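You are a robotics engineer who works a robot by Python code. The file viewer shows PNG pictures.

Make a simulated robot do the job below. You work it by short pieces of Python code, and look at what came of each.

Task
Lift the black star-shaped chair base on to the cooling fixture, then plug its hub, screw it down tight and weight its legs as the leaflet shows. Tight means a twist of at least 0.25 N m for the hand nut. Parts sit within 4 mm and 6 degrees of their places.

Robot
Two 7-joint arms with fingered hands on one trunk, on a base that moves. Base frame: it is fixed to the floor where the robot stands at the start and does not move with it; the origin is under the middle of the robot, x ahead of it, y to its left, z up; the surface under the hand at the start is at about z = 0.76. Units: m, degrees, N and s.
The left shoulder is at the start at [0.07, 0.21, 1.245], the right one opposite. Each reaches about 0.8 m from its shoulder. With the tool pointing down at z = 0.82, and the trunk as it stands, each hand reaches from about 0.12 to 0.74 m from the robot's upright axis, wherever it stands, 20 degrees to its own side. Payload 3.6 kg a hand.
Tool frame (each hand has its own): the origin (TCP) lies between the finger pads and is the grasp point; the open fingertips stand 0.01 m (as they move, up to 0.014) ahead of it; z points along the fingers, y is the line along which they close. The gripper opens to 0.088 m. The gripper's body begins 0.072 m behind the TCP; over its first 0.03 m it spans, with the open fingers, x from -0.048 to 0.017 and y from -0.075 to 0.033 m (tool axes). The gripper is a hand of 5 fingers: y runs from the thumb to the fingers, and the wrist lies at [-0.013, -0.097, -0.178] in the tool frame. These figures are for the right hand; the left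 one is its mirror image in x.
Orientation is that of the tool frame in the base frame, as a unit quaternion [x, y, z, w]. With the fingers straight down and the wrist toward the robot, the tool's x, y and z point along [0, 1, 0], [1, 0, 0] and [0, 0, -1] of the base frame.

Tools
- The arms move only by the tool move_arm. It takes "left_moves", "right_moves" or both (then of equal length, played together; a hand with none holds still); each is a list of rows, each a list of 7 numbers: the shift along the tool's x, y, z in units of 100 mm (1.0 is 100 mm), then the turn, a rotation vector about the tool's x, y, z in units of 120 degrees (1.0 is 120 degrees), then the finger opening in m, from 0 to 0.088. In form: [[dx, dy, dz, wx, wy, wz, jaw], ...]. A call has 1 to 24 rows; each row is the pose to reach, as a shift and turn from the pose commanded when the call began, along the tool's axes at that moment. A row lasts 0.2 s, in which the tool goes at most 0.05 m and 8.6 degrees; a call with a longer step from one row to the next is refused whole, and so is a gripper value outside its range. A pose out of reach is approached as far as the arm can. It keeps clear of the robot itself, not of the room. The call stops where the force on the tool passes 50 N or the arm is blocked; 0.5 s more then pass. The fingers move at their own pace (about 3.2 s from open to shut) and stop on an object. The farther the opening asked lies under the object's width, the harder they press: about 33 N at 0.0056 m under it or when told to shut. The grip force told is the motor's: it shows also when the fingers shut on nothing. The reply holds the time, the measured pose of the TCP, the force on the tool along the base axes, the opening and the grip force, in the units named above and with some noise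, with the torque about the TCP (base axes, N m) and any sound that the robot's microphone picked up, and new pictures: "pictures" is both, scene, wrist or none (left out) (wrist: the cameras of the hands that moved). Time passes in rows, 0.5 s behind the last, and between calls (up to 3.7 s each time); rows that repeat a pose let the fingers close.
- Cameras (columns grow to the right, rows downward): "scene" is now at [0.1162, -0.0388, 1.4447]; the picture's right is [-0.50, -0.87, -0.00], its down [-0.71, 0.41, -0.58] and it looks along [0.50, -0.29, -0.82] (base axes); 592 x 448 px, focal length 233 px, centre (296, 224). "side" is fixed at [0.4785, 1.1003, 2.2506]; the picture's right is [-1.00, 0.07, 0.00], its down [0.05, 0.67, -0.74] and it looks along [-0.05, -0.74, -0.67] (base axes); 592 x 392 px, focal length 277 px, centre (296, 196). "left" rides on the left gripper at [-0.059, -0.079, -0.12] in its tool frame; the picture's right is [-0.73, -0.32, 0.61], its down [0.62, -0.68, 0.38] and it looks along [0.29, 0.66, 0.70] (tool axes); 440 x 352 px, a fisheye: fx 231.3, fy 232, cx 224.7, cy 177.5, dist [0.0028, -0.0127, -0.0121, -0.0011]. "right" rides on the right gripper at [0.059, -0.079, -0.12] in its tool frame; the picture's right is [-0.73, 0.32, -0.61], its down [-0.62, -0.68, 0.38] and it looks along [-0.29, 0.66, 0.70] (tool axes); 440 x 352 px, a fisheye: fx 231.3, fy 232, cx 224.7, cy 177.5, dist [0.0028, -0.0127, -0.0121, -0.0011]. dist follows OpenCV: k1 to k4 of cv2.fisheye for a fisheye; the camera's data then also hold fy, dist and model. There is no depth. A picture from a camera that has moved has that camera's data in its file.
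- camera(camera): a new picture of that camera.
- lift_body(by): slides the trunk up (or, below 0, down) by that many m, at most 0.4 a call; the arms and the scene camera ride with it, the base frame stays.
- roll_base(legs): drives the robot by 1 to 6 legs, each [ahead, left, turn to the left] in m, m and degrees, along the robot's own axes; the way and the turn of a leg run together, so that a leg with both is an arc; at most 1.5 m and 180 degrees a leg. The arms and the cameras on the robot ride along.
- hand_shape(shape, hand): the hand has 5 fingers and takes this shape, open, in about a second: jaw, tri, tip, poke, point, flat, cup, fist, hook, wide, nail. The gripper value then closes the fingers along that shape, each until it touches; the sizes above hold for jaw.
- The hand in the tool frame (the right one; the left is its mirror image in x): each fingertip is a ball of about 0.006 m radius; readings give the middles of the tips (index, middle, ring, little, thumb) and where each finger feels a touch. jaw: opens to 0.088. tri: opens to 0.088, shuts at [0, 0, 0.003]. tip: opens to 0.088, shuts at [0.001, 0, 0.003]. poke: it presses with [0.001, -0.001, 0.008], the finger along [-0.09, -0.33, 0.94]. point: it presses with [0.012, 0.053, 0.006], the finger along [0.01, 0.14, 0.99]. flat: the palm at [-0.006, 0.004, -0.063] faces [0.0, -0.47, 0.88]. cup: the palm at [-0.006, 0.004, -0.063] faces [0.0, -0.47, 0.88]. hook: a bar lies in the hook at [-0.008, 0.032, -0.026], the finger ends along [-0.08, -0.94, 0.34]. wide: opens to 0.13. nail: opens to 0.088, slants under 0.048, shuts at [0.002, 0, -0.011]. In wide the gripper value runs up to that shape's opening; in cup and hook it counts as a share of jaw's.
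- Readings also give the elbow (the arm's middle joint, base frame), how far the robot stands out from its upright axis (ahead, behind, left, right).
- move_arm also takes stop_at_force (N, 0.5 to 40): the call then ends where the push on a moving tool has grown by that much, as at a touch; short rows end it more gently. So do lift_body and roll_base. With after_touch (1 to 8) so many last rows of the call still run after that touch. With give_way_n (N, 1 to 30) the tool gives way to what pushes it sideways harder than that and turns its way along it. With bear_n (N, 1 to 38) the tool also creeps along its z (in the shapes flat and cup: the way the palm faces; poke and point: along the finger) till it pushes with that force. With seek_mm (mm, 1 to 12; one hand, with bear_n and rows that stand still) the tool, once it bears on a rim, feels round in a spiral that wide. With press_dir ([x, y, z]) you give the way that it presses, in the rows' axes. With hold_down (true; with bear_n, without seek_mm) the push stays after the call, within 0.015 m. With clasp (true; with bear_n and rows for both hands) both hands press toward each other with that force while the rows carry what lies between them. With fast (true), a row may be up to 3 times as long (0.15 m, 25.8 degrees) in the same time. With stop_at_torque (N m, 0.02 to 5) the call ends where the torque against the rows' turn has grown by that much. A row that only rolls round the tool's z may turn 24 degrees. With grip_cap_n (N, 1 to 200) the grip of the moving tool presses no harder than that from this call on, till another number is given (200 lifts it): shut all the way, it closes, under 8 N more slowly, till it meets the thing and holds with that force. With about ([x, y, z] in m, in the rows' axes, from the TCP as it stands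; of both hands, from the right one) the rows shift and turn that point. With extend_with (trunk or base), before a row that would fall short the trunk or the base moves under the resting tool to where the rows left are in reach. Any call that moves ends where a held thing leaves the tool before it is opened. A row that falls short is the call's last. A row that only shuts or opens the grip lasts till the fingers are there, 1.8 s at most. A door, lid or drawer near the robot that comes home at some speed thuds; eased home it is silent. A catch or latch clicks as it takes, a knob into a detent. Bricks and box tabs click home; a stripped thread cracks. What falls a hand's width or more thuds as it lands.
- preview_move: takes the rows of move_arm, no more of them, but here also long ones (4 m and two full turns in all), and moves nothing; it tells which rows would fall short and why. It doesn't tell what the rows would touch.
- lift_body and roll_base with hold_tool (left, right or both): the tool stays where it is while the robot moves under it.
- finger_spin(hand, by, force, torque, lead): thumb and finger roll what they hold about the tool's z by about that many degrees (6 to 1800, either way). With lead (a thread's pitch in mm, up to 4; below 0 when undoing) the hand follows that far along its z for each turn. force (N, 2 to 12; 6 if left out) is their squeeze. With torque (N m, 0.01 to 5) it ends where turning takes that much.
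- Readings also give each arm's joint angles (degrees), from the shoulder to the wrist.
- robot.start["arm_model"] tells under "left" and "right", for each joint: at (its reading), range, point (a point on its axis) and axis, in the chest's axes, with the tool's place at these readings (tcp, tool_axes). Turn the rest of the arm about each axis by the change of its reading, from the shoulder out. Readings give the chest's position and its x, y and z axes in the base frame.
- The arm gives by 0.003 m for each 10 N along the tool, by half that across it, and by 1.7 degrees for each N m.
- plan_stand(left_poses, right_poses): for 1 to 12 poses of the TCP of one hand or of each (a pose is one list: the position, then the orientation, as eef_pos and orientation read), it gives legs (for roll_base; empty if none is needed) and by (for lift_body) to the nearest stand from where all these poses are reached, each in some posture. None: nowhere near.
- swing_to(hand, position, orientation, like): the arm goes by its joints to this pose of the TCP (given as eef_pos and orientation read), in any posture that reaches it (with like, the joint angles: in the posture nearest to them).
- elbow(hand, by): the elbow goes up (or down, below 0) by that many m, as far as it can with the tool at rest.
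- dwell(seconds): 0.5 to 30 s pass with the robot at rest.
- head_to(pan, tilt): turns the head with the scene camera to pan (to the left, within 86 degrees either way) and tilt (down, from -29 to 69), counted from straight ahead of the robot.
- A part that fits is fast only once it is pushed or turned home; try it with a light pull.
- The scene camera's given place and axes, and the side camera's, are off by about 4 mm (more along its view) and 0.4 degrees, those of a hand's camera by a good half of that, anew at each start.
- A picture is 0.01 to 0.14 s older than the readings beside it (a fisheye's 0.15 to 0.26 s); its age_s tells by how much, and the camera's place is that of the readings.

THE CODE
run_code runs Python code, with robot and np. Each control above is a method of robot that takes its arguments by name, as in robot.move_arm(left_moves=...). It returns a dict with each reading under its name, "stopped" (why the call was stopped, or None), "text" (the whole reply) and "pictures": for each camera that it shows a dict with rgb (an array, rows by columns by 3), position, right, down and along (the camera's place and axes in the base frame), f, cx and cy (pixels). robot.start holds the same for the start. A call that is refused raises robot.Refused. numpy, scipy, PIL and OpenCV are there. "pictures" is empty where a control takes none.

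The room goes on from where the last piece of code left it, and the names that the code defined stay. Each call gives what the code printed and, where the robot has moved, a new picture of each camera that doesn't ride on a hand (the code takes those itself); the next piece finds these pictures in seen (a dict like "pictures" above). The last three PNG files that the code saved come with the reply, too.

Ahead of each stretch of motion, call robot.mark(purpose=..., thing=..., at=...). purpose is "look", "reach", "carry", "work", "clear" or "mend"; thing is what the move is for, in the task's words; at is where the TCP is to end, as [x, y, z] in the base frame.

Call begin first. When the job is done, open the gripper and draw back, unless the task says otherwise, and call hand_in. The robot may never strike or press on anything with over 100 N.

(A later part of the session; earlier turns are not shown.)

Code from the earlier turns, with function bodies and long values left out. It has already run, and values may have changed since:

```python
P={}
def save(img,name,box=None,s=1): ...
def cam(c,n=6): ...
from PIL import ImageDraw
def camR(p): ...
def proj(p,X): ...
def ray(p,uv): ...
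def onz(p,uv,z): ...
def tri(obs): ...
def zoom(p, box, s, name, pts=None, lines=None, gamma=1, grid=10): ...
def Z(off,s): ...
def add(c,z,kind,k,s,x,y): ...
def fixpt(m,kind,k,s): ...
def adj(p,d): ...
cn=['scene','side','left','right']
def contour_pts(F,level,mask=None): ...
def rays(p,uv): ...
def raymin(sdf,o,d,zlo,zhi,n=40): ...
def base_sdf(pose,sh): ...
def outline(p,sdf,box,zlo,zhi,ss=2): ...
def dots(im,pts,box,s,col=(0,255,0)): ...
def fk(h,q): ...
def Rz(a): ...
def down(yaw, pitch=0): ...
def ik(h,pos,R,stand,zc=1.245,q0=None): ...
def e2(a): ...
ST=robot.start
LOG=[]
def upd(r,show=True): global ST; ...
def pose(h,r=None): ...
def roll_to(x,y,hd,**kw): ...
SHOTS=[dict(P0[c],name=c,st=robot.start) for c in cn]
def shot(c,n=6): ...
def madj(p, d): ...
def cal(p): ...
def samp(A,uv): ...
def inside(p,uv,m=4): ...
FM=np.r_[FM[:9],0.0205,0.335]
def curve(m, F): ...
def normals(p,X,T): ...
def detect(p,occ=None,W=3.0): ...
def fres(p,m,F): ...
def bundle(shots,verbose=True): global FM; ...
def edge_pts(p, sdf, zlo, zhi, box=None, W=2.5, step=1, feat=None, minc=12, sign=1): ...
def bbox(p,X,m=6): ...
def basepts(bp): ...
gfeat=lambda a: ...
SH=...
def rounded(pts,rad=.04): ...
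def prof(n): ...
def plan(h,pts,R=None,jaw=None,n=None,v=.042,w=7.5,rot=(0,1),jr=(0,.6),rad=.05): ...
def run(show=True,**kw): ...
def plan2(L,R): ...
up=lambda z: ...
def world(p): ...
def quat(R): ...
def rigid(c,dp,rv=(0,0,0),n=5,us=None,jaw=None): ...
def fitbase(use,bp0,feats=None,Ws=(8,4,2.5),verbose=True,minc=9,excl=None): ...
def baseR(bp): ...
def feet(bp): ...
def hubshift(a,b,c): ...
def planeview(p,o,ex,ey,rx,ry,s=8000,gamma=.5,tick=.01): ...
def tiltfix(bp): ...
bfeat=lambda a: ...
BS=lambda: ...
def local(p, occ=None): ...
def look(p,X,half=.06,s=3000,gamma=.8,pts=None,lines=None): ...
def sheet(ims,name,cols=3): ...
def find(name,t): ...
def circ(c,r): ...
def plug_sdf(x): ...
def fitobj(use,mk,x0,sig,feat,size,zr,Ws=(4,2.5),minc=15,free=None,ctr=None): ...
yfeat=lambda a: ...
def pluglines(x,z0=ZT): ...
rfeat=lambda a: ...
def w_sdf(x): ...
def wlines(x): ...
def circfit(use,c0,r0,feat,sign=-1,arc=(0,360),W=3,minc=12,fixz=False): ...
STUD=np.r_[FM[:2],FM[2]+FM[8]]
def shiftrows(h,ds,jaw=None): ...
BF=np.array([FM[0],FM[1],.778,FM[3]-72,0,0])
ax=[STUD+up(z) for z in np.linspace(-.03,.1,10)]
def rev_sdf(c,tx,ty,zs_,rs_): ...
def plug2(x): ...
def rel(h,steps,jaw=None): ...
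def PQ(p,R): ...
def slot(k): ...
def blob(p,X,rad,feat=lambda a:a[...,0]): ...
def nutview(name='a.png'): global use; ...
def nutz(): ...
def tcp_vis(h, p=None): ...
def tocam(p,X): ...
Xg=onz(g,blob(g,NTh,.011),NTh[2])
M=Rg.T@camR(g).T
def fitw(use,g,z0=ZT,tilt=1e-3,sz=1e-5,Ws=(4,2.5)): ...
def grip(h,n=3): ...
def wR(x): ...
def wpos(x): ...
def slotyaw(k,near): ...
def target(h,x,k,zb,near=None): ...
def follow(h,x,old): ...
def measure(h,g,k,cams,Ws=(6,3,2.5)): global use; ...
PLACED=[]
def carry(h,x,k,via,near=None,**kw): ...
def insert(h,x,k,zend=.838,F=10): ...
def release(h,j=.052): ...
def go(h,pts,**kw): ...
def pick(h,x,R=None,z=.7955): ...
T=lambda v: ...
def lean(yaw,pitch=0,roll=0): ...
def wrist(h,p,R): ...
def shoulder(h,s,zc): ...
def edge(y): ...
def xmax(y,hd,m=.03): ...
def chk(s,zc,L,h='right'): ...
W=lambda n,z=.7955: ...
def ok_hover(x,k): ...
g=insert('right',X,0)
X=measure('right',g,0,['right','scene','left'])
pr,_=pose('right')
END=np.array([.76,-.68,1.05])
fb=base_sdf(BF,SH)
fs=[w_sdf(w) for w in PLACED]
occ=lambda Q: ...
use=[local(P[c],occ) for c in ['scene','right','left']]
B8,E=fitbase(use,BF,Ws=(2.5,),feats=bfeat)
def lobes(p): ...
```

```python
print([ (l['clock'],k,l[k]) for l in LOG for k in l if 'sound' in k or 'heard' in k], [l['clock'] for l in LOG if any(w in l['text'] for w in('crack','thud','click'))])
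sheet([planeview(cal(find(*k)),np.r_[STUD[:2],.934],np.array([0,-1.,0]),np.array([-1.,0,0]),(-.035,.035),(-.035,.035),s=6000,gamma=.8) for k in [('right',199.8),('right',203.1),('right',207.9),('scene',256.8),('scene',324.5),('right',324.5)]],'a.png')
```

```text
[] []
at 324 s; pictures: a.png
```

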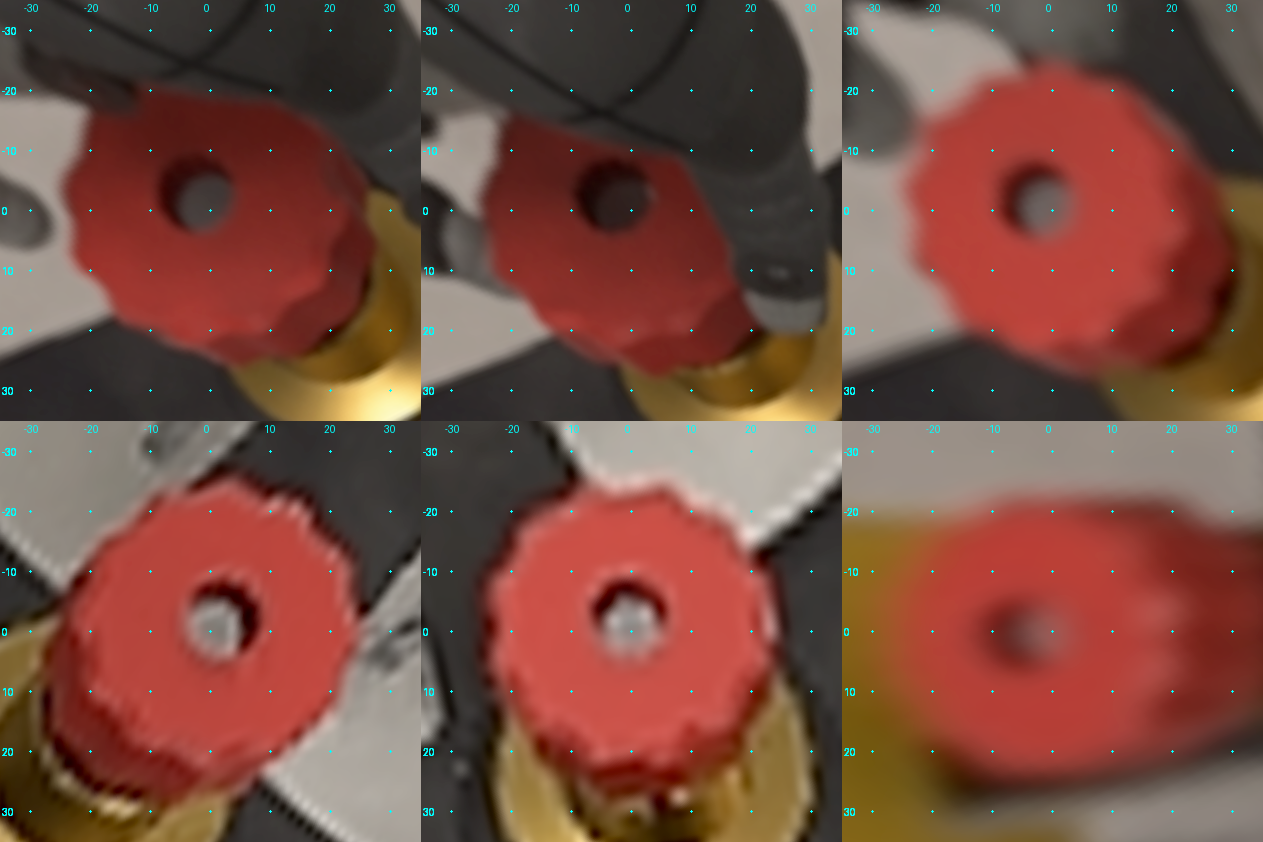

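```python
ims=[]
for p in SHOTS:
    if p['name']=='scene' and p['st']['clock']>205:
        im=planeview(cal(p),np.r_[STUD[:2],.934],np.array([0,-1.,0]),np.array([-1.,0,0]),(-.032,.032),(-.032,.032),s=5000,gamma=.8); ImageDraw.Draw(im).text((150,300),str(p['st']['clock']),fill=(255,255,0)); ims.append(im)
sheet(ims,'a.png',5)
ims=[]
for t in (207.9,219.5,224.0,239.0,243.3):
    p=find('right',t); im=planeview(cal(p),np.r_[STUD[:2],.934],np.array([0,-1.,0]),np.array([-1.,0,0]),(-.032,.032),(-.032,.032),s=5000,gamma=.8); ims.append(im)
sheet(ims,'b.png',5)
```

```text
at 324 s; pictures: a.png, b.png
```

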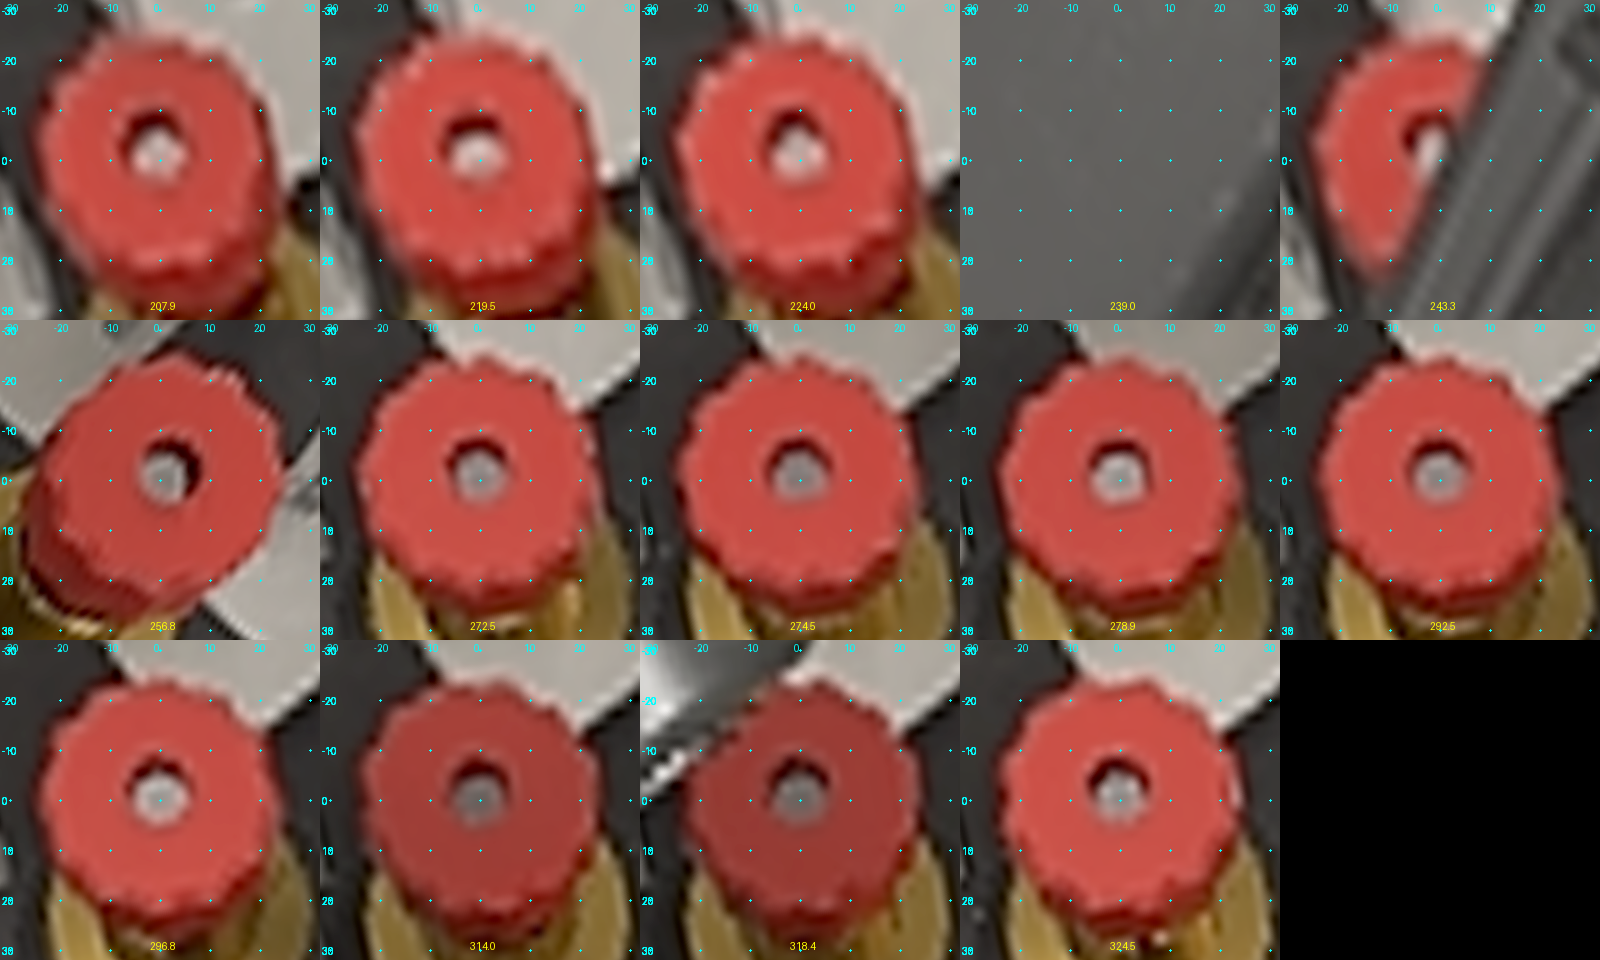

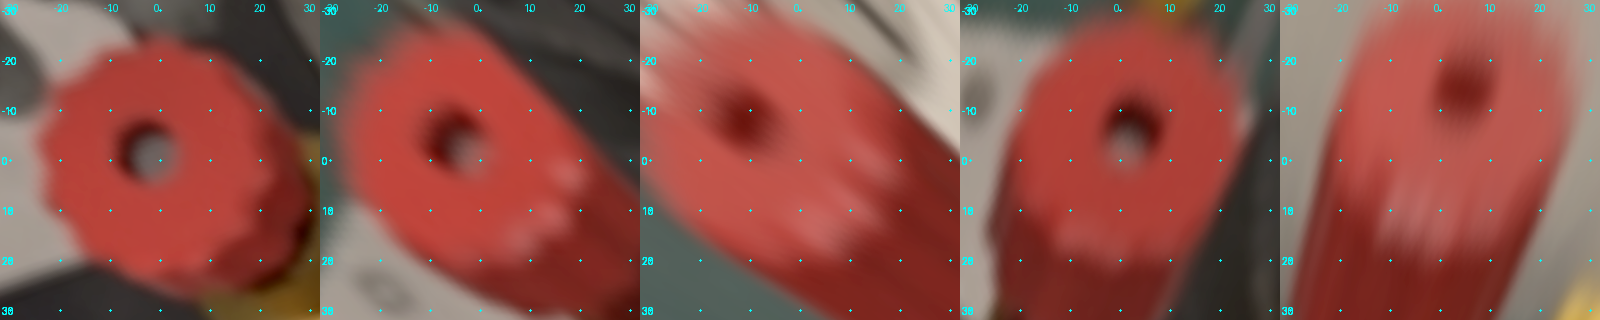

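```python
NC=np.array([.6618,-.3885,.9295])
robot.mark(purpose='mend',thing='hand nut',at=NC.tolist())
go('right',[NC+[.005,-.02,.085],NC],R=down(100),jaw=.068,rot=(0,.75),rad=.05,v=.034)
P['right']=shot('right'); P['scene']=shot('scene'); p=local(P['right'],occ)
g=cal(find('right',84.8))
off=M@(tocam(p,np.r_[STUD[:2],.937])-tocam(g,Xg))+[.001,-.0013,0]; print(off)
sheet([look(q,STUD,half=.045,s=6000,gamma=.7,lines=[ax]) for q in (p,local(P['scene'],occ))]+[planeview(p,np.r_[STUD[:2],.934],np.array([0,-1.,0]),np.array([-1.,0,0]),(-.035,.035),(-.035,.035),s=6000,gamma=.8)],'a.png')
rows=[[0,0,0,0,0,a/120,0.] for a in np.cumsum([2,4]+[5]*17+[3])]
print(robot.preview_move(right_moves=rows)['text'])
```

```text
13
t 327.8 stopped None base [0.3053, -0.4511, 10.2] chest [0.3063, -0.4462, 1.1395]
  left [ 0.7141 -0.0181  0.9552] ypr [-20.2   -0.22  -0.29] F [0.1, 0.2, 0.6] T [-0.01, 0.02, -0.03] open 0.0619 0.0
  right [ 0.666  -0.3845  0.9313] ypr [99.64 -0.09 -0.35] F [-0.6, 0.2, -0.1] T [0.01, 0.03, -0.01] open 0.069 0.1
  {"right joints allow a turn about the tool's z of": [0.0, -150.0]}
[107.1, 36.2, -114.5, 125.2, 97.4, -33.6, -7.1]
right 14 [ 0.0003  0.      0.0004  0.0093 -0.0561 -0.0066]
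[ 0.0051 -0.0036  0.0001]
scene 50 [-0.0002 -0.0001  0.0005 -0.0066  0.0168 -0.0031]
every row is in reach
right fingertips at the last pose, as now bent (base frame): [[0.704, -0.378, 0.929], [0.705, -0.392, 0.929], [0.707, -0.406, 0.932], [0.709, -0.419, 0.945], [0.623, -0.391, 0.929]]
at 328 s; pictures: scene, side, a.png
```

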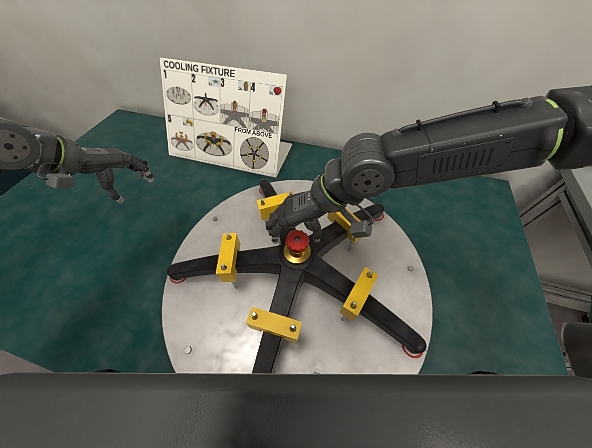

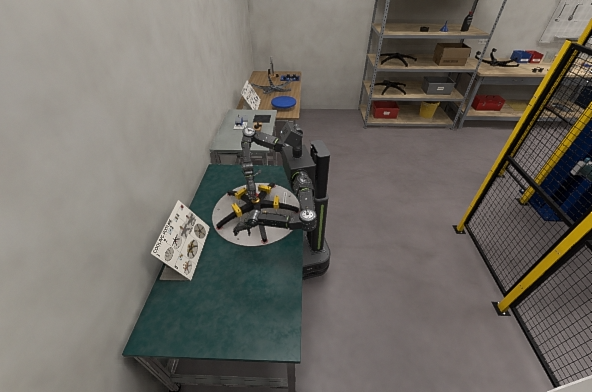

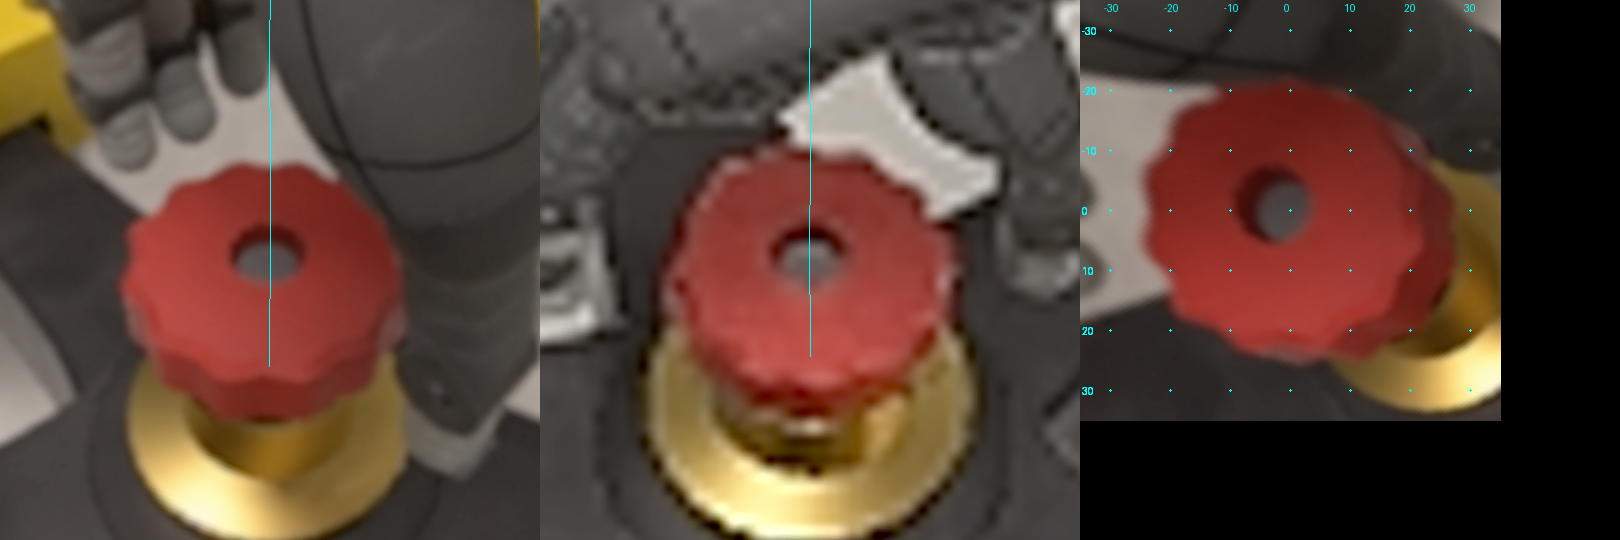

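```python
run(right_moves=[[.052,-.036,.015,0,0,0,0.]]*7,grip_cap_n=20)
if ST['right_grip_force']<15: run(right_moves=[[0,0,0,0,0,0,0.]]*2)
def tstud():
    a,_=pose('right'); F=np.array(ST['right_contact_force']); return ST['right_wrist_torque'][2]+np.cross(a-STUD,F)[2]
t0=ST['right_wrist_torque'][2]
rows=[[0,0,.00006*a,0,0,a/120,0.] for a in np.cumsum([2,3]+[4]*22)]
run(right_moves=rows,stop_at_torque=float(np.clip(.4-t0,.15,.6))); print('torque about the stud',tstud())
def nv():
    P['right']=shot('right'); P['scene']=shot('scene'); p=local(P['right'],occ)
    sheet([look(q,STUD,half=.045,s=6000,gamma=.7,lines=[ax]) for q in (p,local(P['scene'],occ))]+[planeview(p,np.r_[STUD[:2],.934],np.array([0,-1.,0]),np.array([-1.,0,0]),(-.035,.035),(-.035,.035),s=6000,gamma=.8)],'a.png')
nv()
```

```text
t 329.7 stopped None base [0.3054, -0.4511, 10.2] chest [0.3064, -0.4465, 1.1394]
  left [ 0.7143 -0.0184  0.9553] ypr [-20.2   -0.22  -0.29] F [0.5, 0.2, 0.3] T [-0.01, -0.01, 0.01] open 0.0619 0.0
  right [ 0.6614 -0.3887  0.9307] ypr [99.64 -0.09 -0.35] F [-0.4, -2.6, -1.0] T [0.01, 0.02, -0.01] open 0.0402 20.0
  {'left_mean force': [-0.05, 0.12, -0.1], 'right_mean force': [-0.4, 0.28, 0.15], 'right_touch': [[0.0038, 0.0238, 0.0024], [-0.0077, 0.0243, 0.0035], None, None, [0.0, -0.0219, 0.0022]], "right joints allow a turn about the tool's z of": [0.0, -150.0]}
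t 333.3 stopped stopped in row 10 (right hand): the torque grew by the amount asked; the commanded pose is now the measured one base [0.3053, -0.4511, 10.2] chest [0.3064, -0.4469, 1.1376]
  left [ 0.7144 -0.0183  0.9552] ypr [-20.2   -0.22  -0.29] F [0.1, -1.2, 0.5] T [0.01, -0.04, 0.01] open 0.0619 0.1
  right [ 0.6597 -0.389   0.9314] ypr [69.61 -0.49 -0.14] F [1.3, 0.4, 1.1] T [0.0, -0.02, 0.4] open 0.0363 19.9
  {'right_touch': [[0.0053, 0.025, 0.0026], [-0.0081, 0.0249, 0.0026], [-0.0196, 0.018, -0.0006], None, [-0.0009, -0.0208, 0.0023]], "right joints allow a turn about the tool's z of": [140.0, -20.0], 'stopped in row 10 (right hand)': 'the torque grew by the amount asked; the commanded pose is now the measured one'}
torque about the stud 0.4005733808516006
right 22 [ 0.0005 -0.     -0.0002  0.0071 -0.0709 -0.0064]
scene 51 [-0.0003  0.      0.0004 -0.0016  0.005   0.0038]
at 334 s; pictures: scene, side, a.png
```

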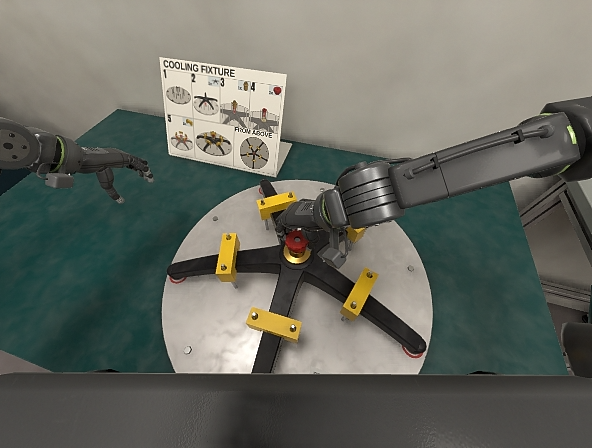

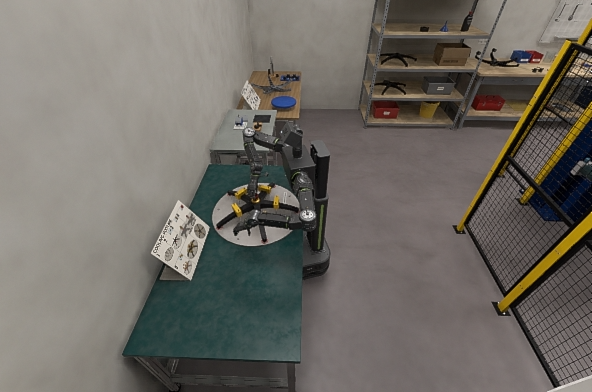

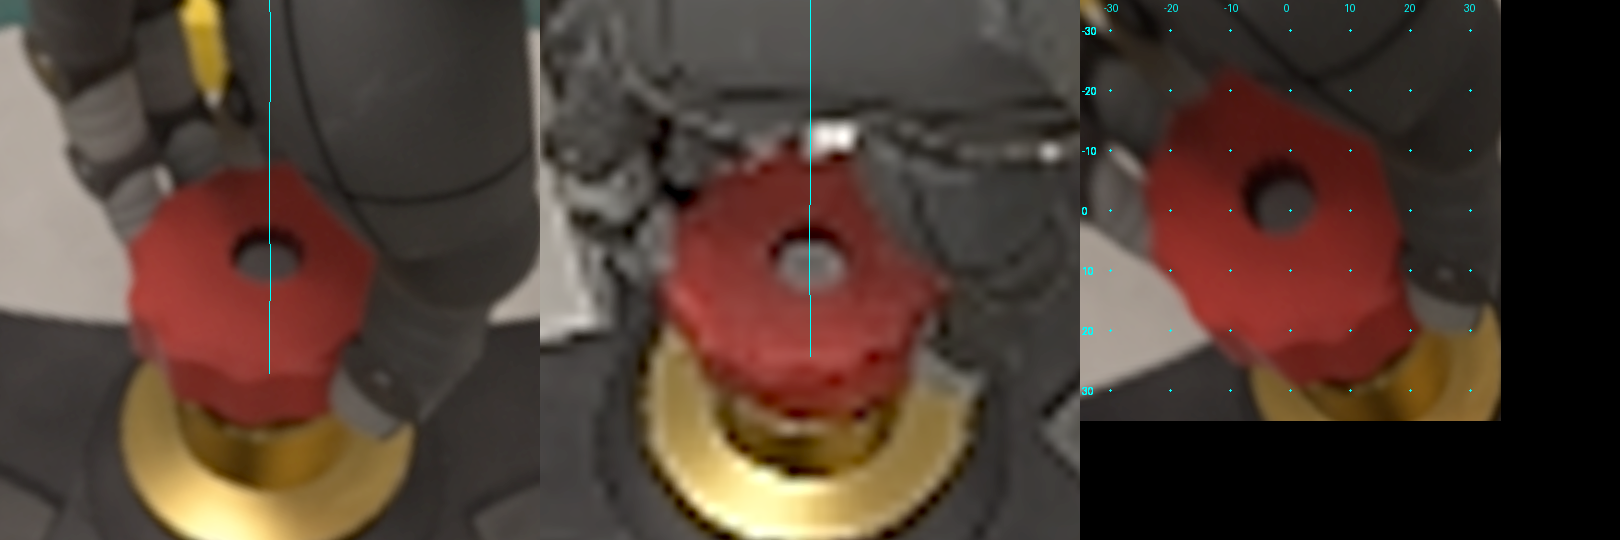

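```python
robot.mark(purpose='work',thing='hand nut',at=NC.tolist())
rows=[[0,0,0,0,0,a/120,0.] for a in np.cumsum([2]*10)]
run(right_moves=rows,stop_at_torque=.13); print('torque about the stud',tstud())
upd(robot.dwell(seconds=1.5)); print('torque about the stud',tstud())
nv()
```

```text
t 334.7 stopped stopped in row 4 (right hand): the torque grew by the amount asked; the commanded pose is now the measured one base [0.3054, -0.451, 10.2] chest [0.3067, -0.4471, 1.1376]
  left [ 0.7145 -0.0185  0.9553] ypr [-20.2   -0.22  -0.29] F [0.8, -0.4, -0.2] T [0.01, -0.02, 0.03] open 0.0619 0.0
  right [ 0.6597 -0.3886  0.9313] ypr [66.46 -0.14 -0.09] F [1.9, 1.0, 2.3] T [0.0, 0.01, 0.43] open 0.0362 20.0
  {'right_touch': [[0.0055, 0.0251, 0.0032], [-0.0078, 0.0261, 0.0025], [-0.0202, 0.0183, -0.0009], None, [-0.0001, -0.0206, 0.0038]], "right joints allow a turn about the tool's z of": [140.0, -20.0], 'stopped in row 4 (right hand)': 'the torque grew by the amount asked; the commanded pose is now the measured one'}
torque about the stud 0.4293354206552817
t 336.2 stopped None base [0.3054, -0.4511, 10.2] chest [0.3067, -0.447, 1.1376]
  left [ 0.7144 -0.0181  0.9551] ypr [-20.2   -0.22  -0.29] F [0.2, -0.3, 0.1] T [-0.03, 0.0, -0.01] open 0.0619 0.1
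  right [ 0.6599 -0.3886  0.9313] ypr [66.35 -0.02 -0.11] F [2.7, -0.7, 1.2] T [0.0, 0.03, 0.39] open 0.0362 19.9
  {'left_mean force': [-0.04, -0.03, -0.05], 'right_mean force': [2.95, 0.13, 1.58], 'right_touch': [[0.0044, 0.0249, 0.0036], [-0.0083, 0.0248, 0.0031], [-0.0198, 0.0188, -0.0019], None, [0.001, -0.0208, 0.003]]}
torque about the stud 0.3927074772739625
right 21 [ 0.0004 -0.0002  0.0001 -0.0283 -0.0804 -0.0093]
scene 52 [-0.0002  0.      0.0004 -0.0081  0.0048  0.0134]
at 336 s; pictures: scene, side, a.png
```

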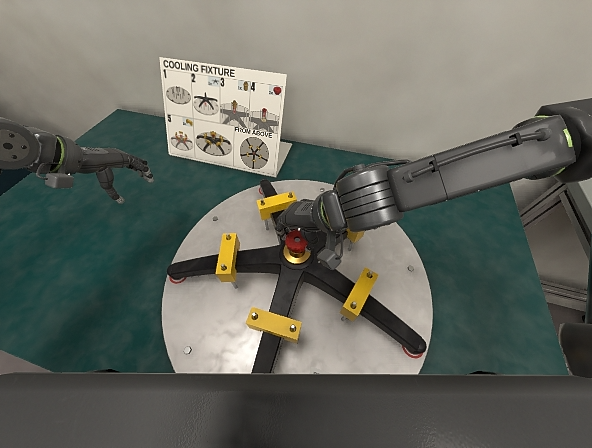

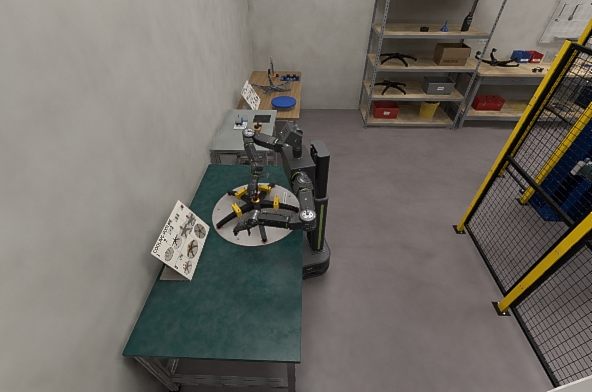

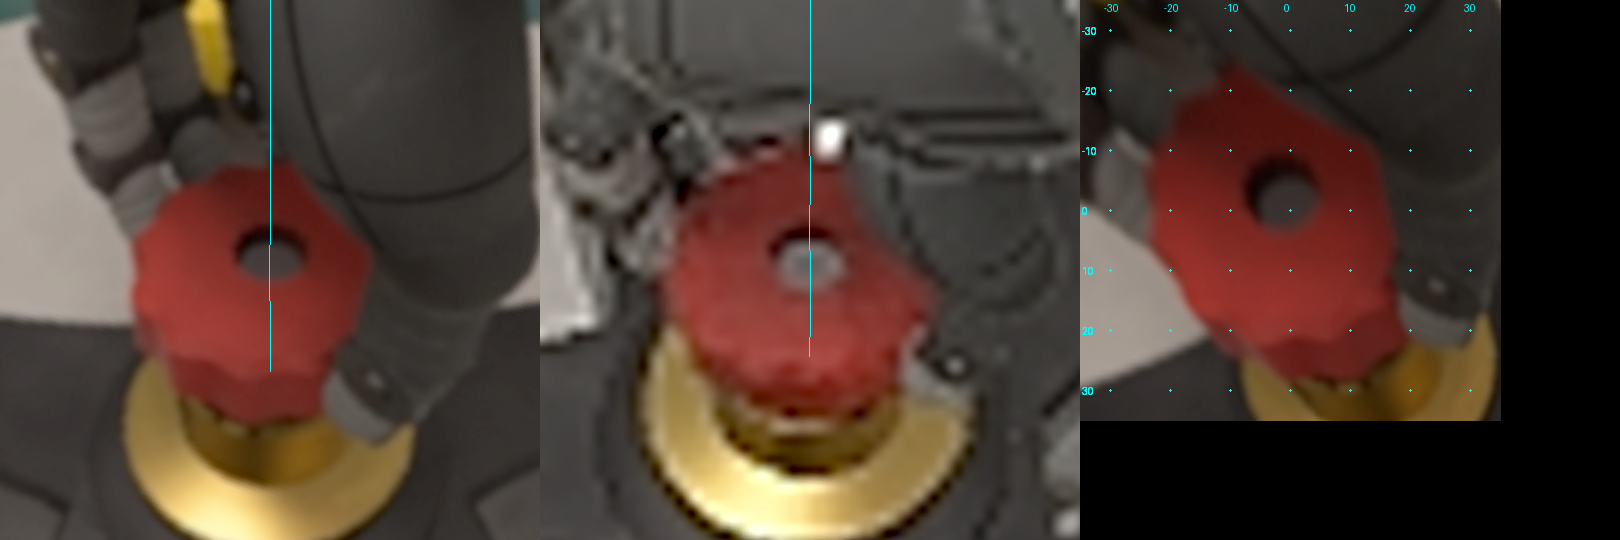

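```python
pr,_=pose('right'); END=np.array([.76,-.66,1.05])
robot.mark(purpose='clear',thing='hand nut',at=END.tolist())
run(right_moves=[[0,0,0,0,0,0,.062]])
go('right',[pr+up(.1),END],R=down(66),jaw=.088,rad=.06)
nv()
use=[cal(P['scene']),cal(P['right'])]
for w,k in zip(PLACED,[3,4,1,2,0]):
    x=fitw(use,w,z0=.8445,tilt=3,sz=.005,Ws=(2.5,)); print(k,(wpos(x)-slot(k)[0])*1000,round(x[2]-slotyaw(k,x[2]),1))
sheet([planeview(cal(q),np.r_[STUD[:2],.934],np.array([0,-1.,0]),np.array([-1.,0,0]),(-.035,.035),(-.035,.035),s=6000,gamma=.8) for q in (find('scene',336.2),P['scene'])],'b.png')
zoom(use[0],(150,160,445,385),4,'c.png',grid=None,gamma=.8)
print([l['clock'] for l in LOG if any(w in l['text'] for w in('crack','thud','click'))])
```

```text
t 338.5 stopped None base [0.3054, -0.4511, 10.2] chest [0.3062, -0.447, 1.1376]
  left [ 0.7142 -0.0181  0.9552] ypr [-20.2   -0.22  -0.29] F [1.0, -0.8, -0.1] T [-0.01, 0.0, 0.0] open 0.0619 0.0
  right [ 0.6592 -0.3888  0.9315] ypr [65.76 -0.02 -0.11] F [0.1, 0.3, 0.0] T [0.01, 0.0, 0.02] open 0.0623 0.1
  {'left_mean force': [0.02, -0.12, 0.04], 'right_mean force': [0.67, 0.14, 0.43], "right joints allow a turn about the tool's z of": [140.0, -20.0]}
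11
t 341.5 stopped None base [0.3053, -0.4511, 10.2] chest [0.3064, -0.4482, 1.1381]
  left [ 0.7152 -0.0191  0.956 ] ypr [-20.2   -0.22  -0.29] F [0.3, 0.2, 0.4] T [-0.02, 0.02, -0.01] open 0.0619 0.1
  right [ 0.7603 -0.663   1.0486] ypr [66.23 -0.34  0.07] F [-0.3, -0.8, -1.0] T [0.0, -0.02, -0.02] open 0.0824 0.0
  {"right joints allow a turn about the tool's z of": [60.0, -50.0]}
[120.0, 85.9, -104.1, 119.5, 113.9, -68.0, -23.0]
right 30 [ 0.0012  0.      0.0004 -0.0207 -0.1726 -0.0845]
scene 59 [-0.0003 -0.0001  0.0006 -0.0001  0.0064 -0.0076]
[  0.5993  -0.5257 -24.5923   0.8442  -0.4006  -0.6922] res 0.13 [183, 250]
3 [ -0.2892  -0.9403 844.157 ] -0.2
[ 0.5135 -0.3719 83.4448  0.8452 -0.3992 -3.0464] res 0.21 [186, 180]
4 [  1.2277  -0.5596 845.2029] -0.2
[  0.7911  -0.3147 118.26     0.8459  -1.2497   0.7953] res 0.14 [146, 168]
1 [ -0.8465  -0.9271 845.9374] -1.4
[ 0.7717 -0.4896 47.9847  0.8457  0.0908  0.4466] res 0.18 [168, 224]
2 [ -0.7157  -0.3917 845.6699] 0.4
[ 0.6306 -0.2401 11.7006  0.8455  0.4463 -0.6083] res 0.15 [150, 143]
0 [ -0.5922   0.8931 845.4959] 0.1
[]
at 342 s; pictures: scene, side, a.png, b.png, c.png
```

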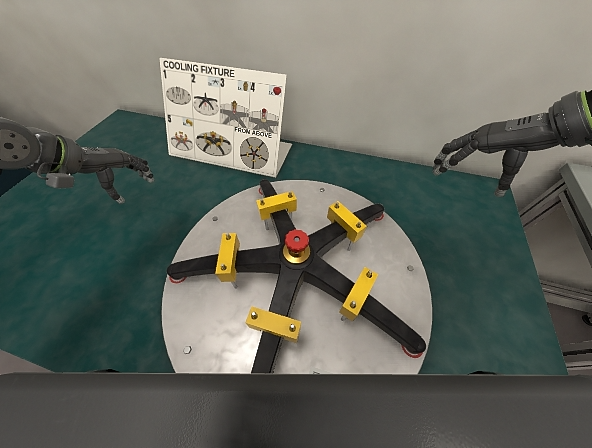

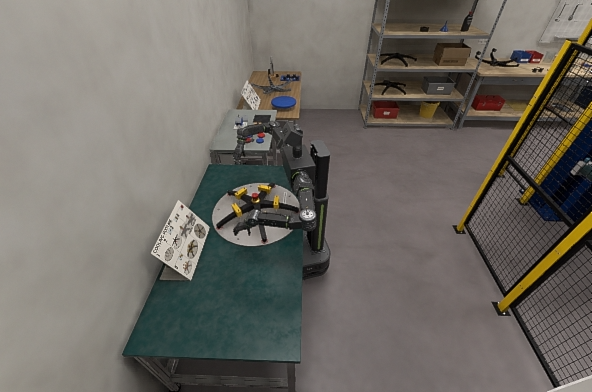

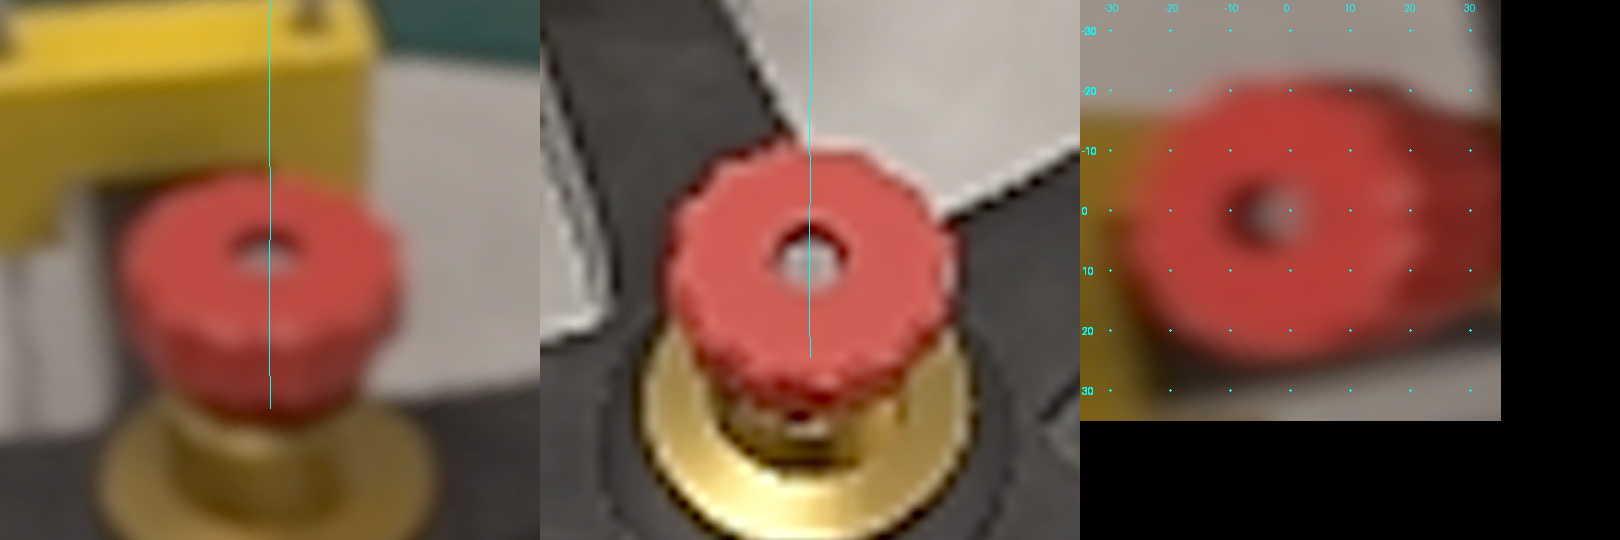

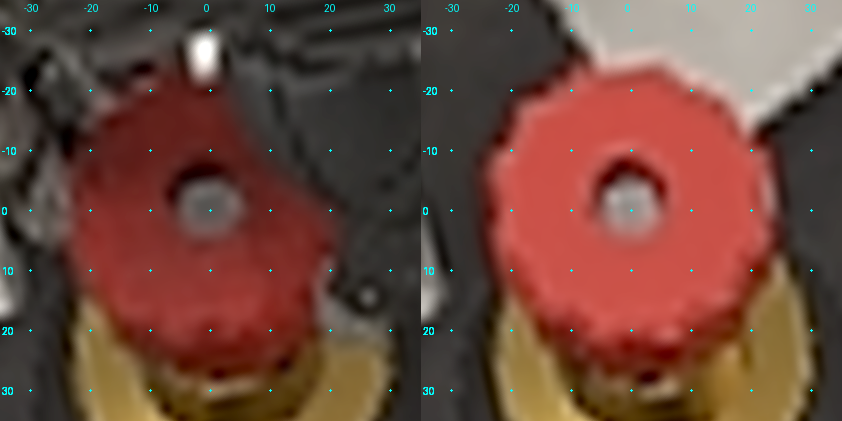

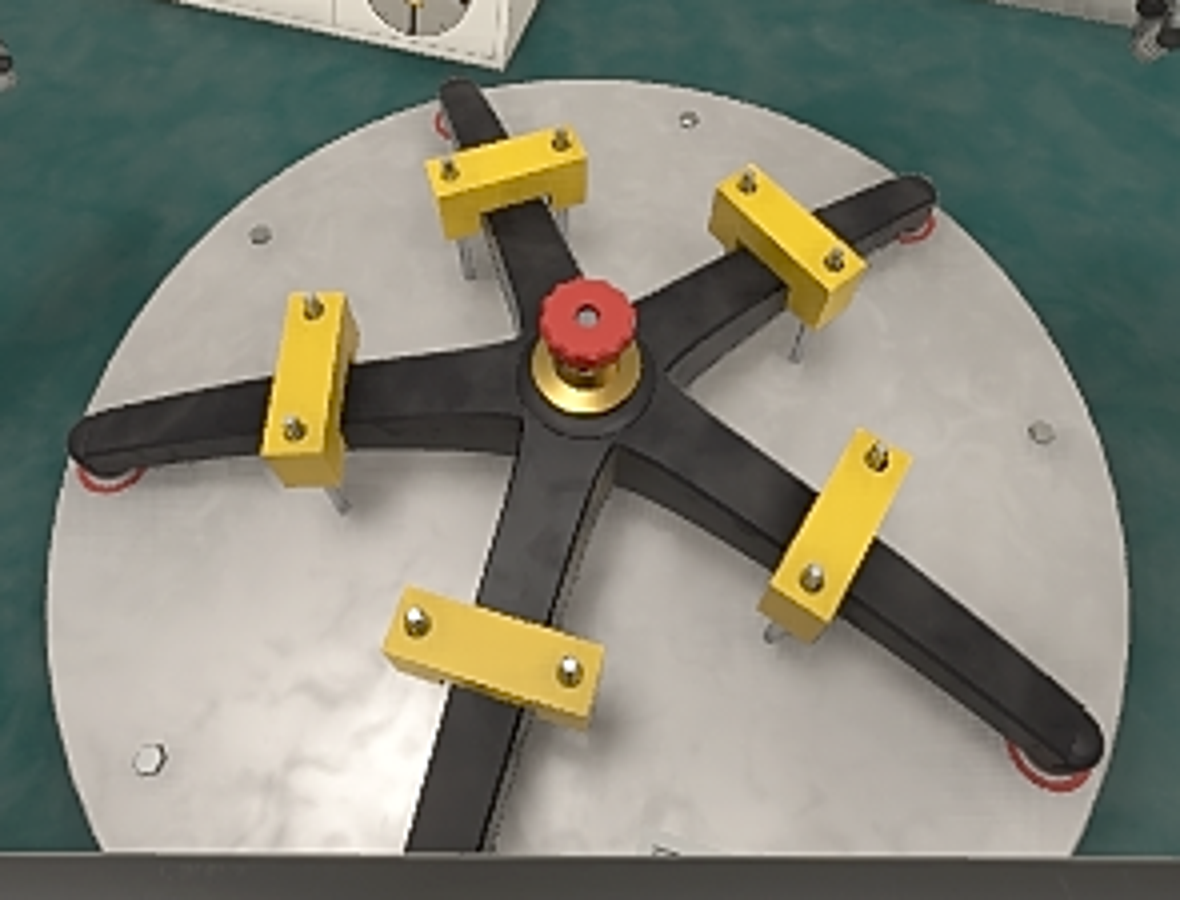

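Request:
hand_in()

```text
Handed in.
```

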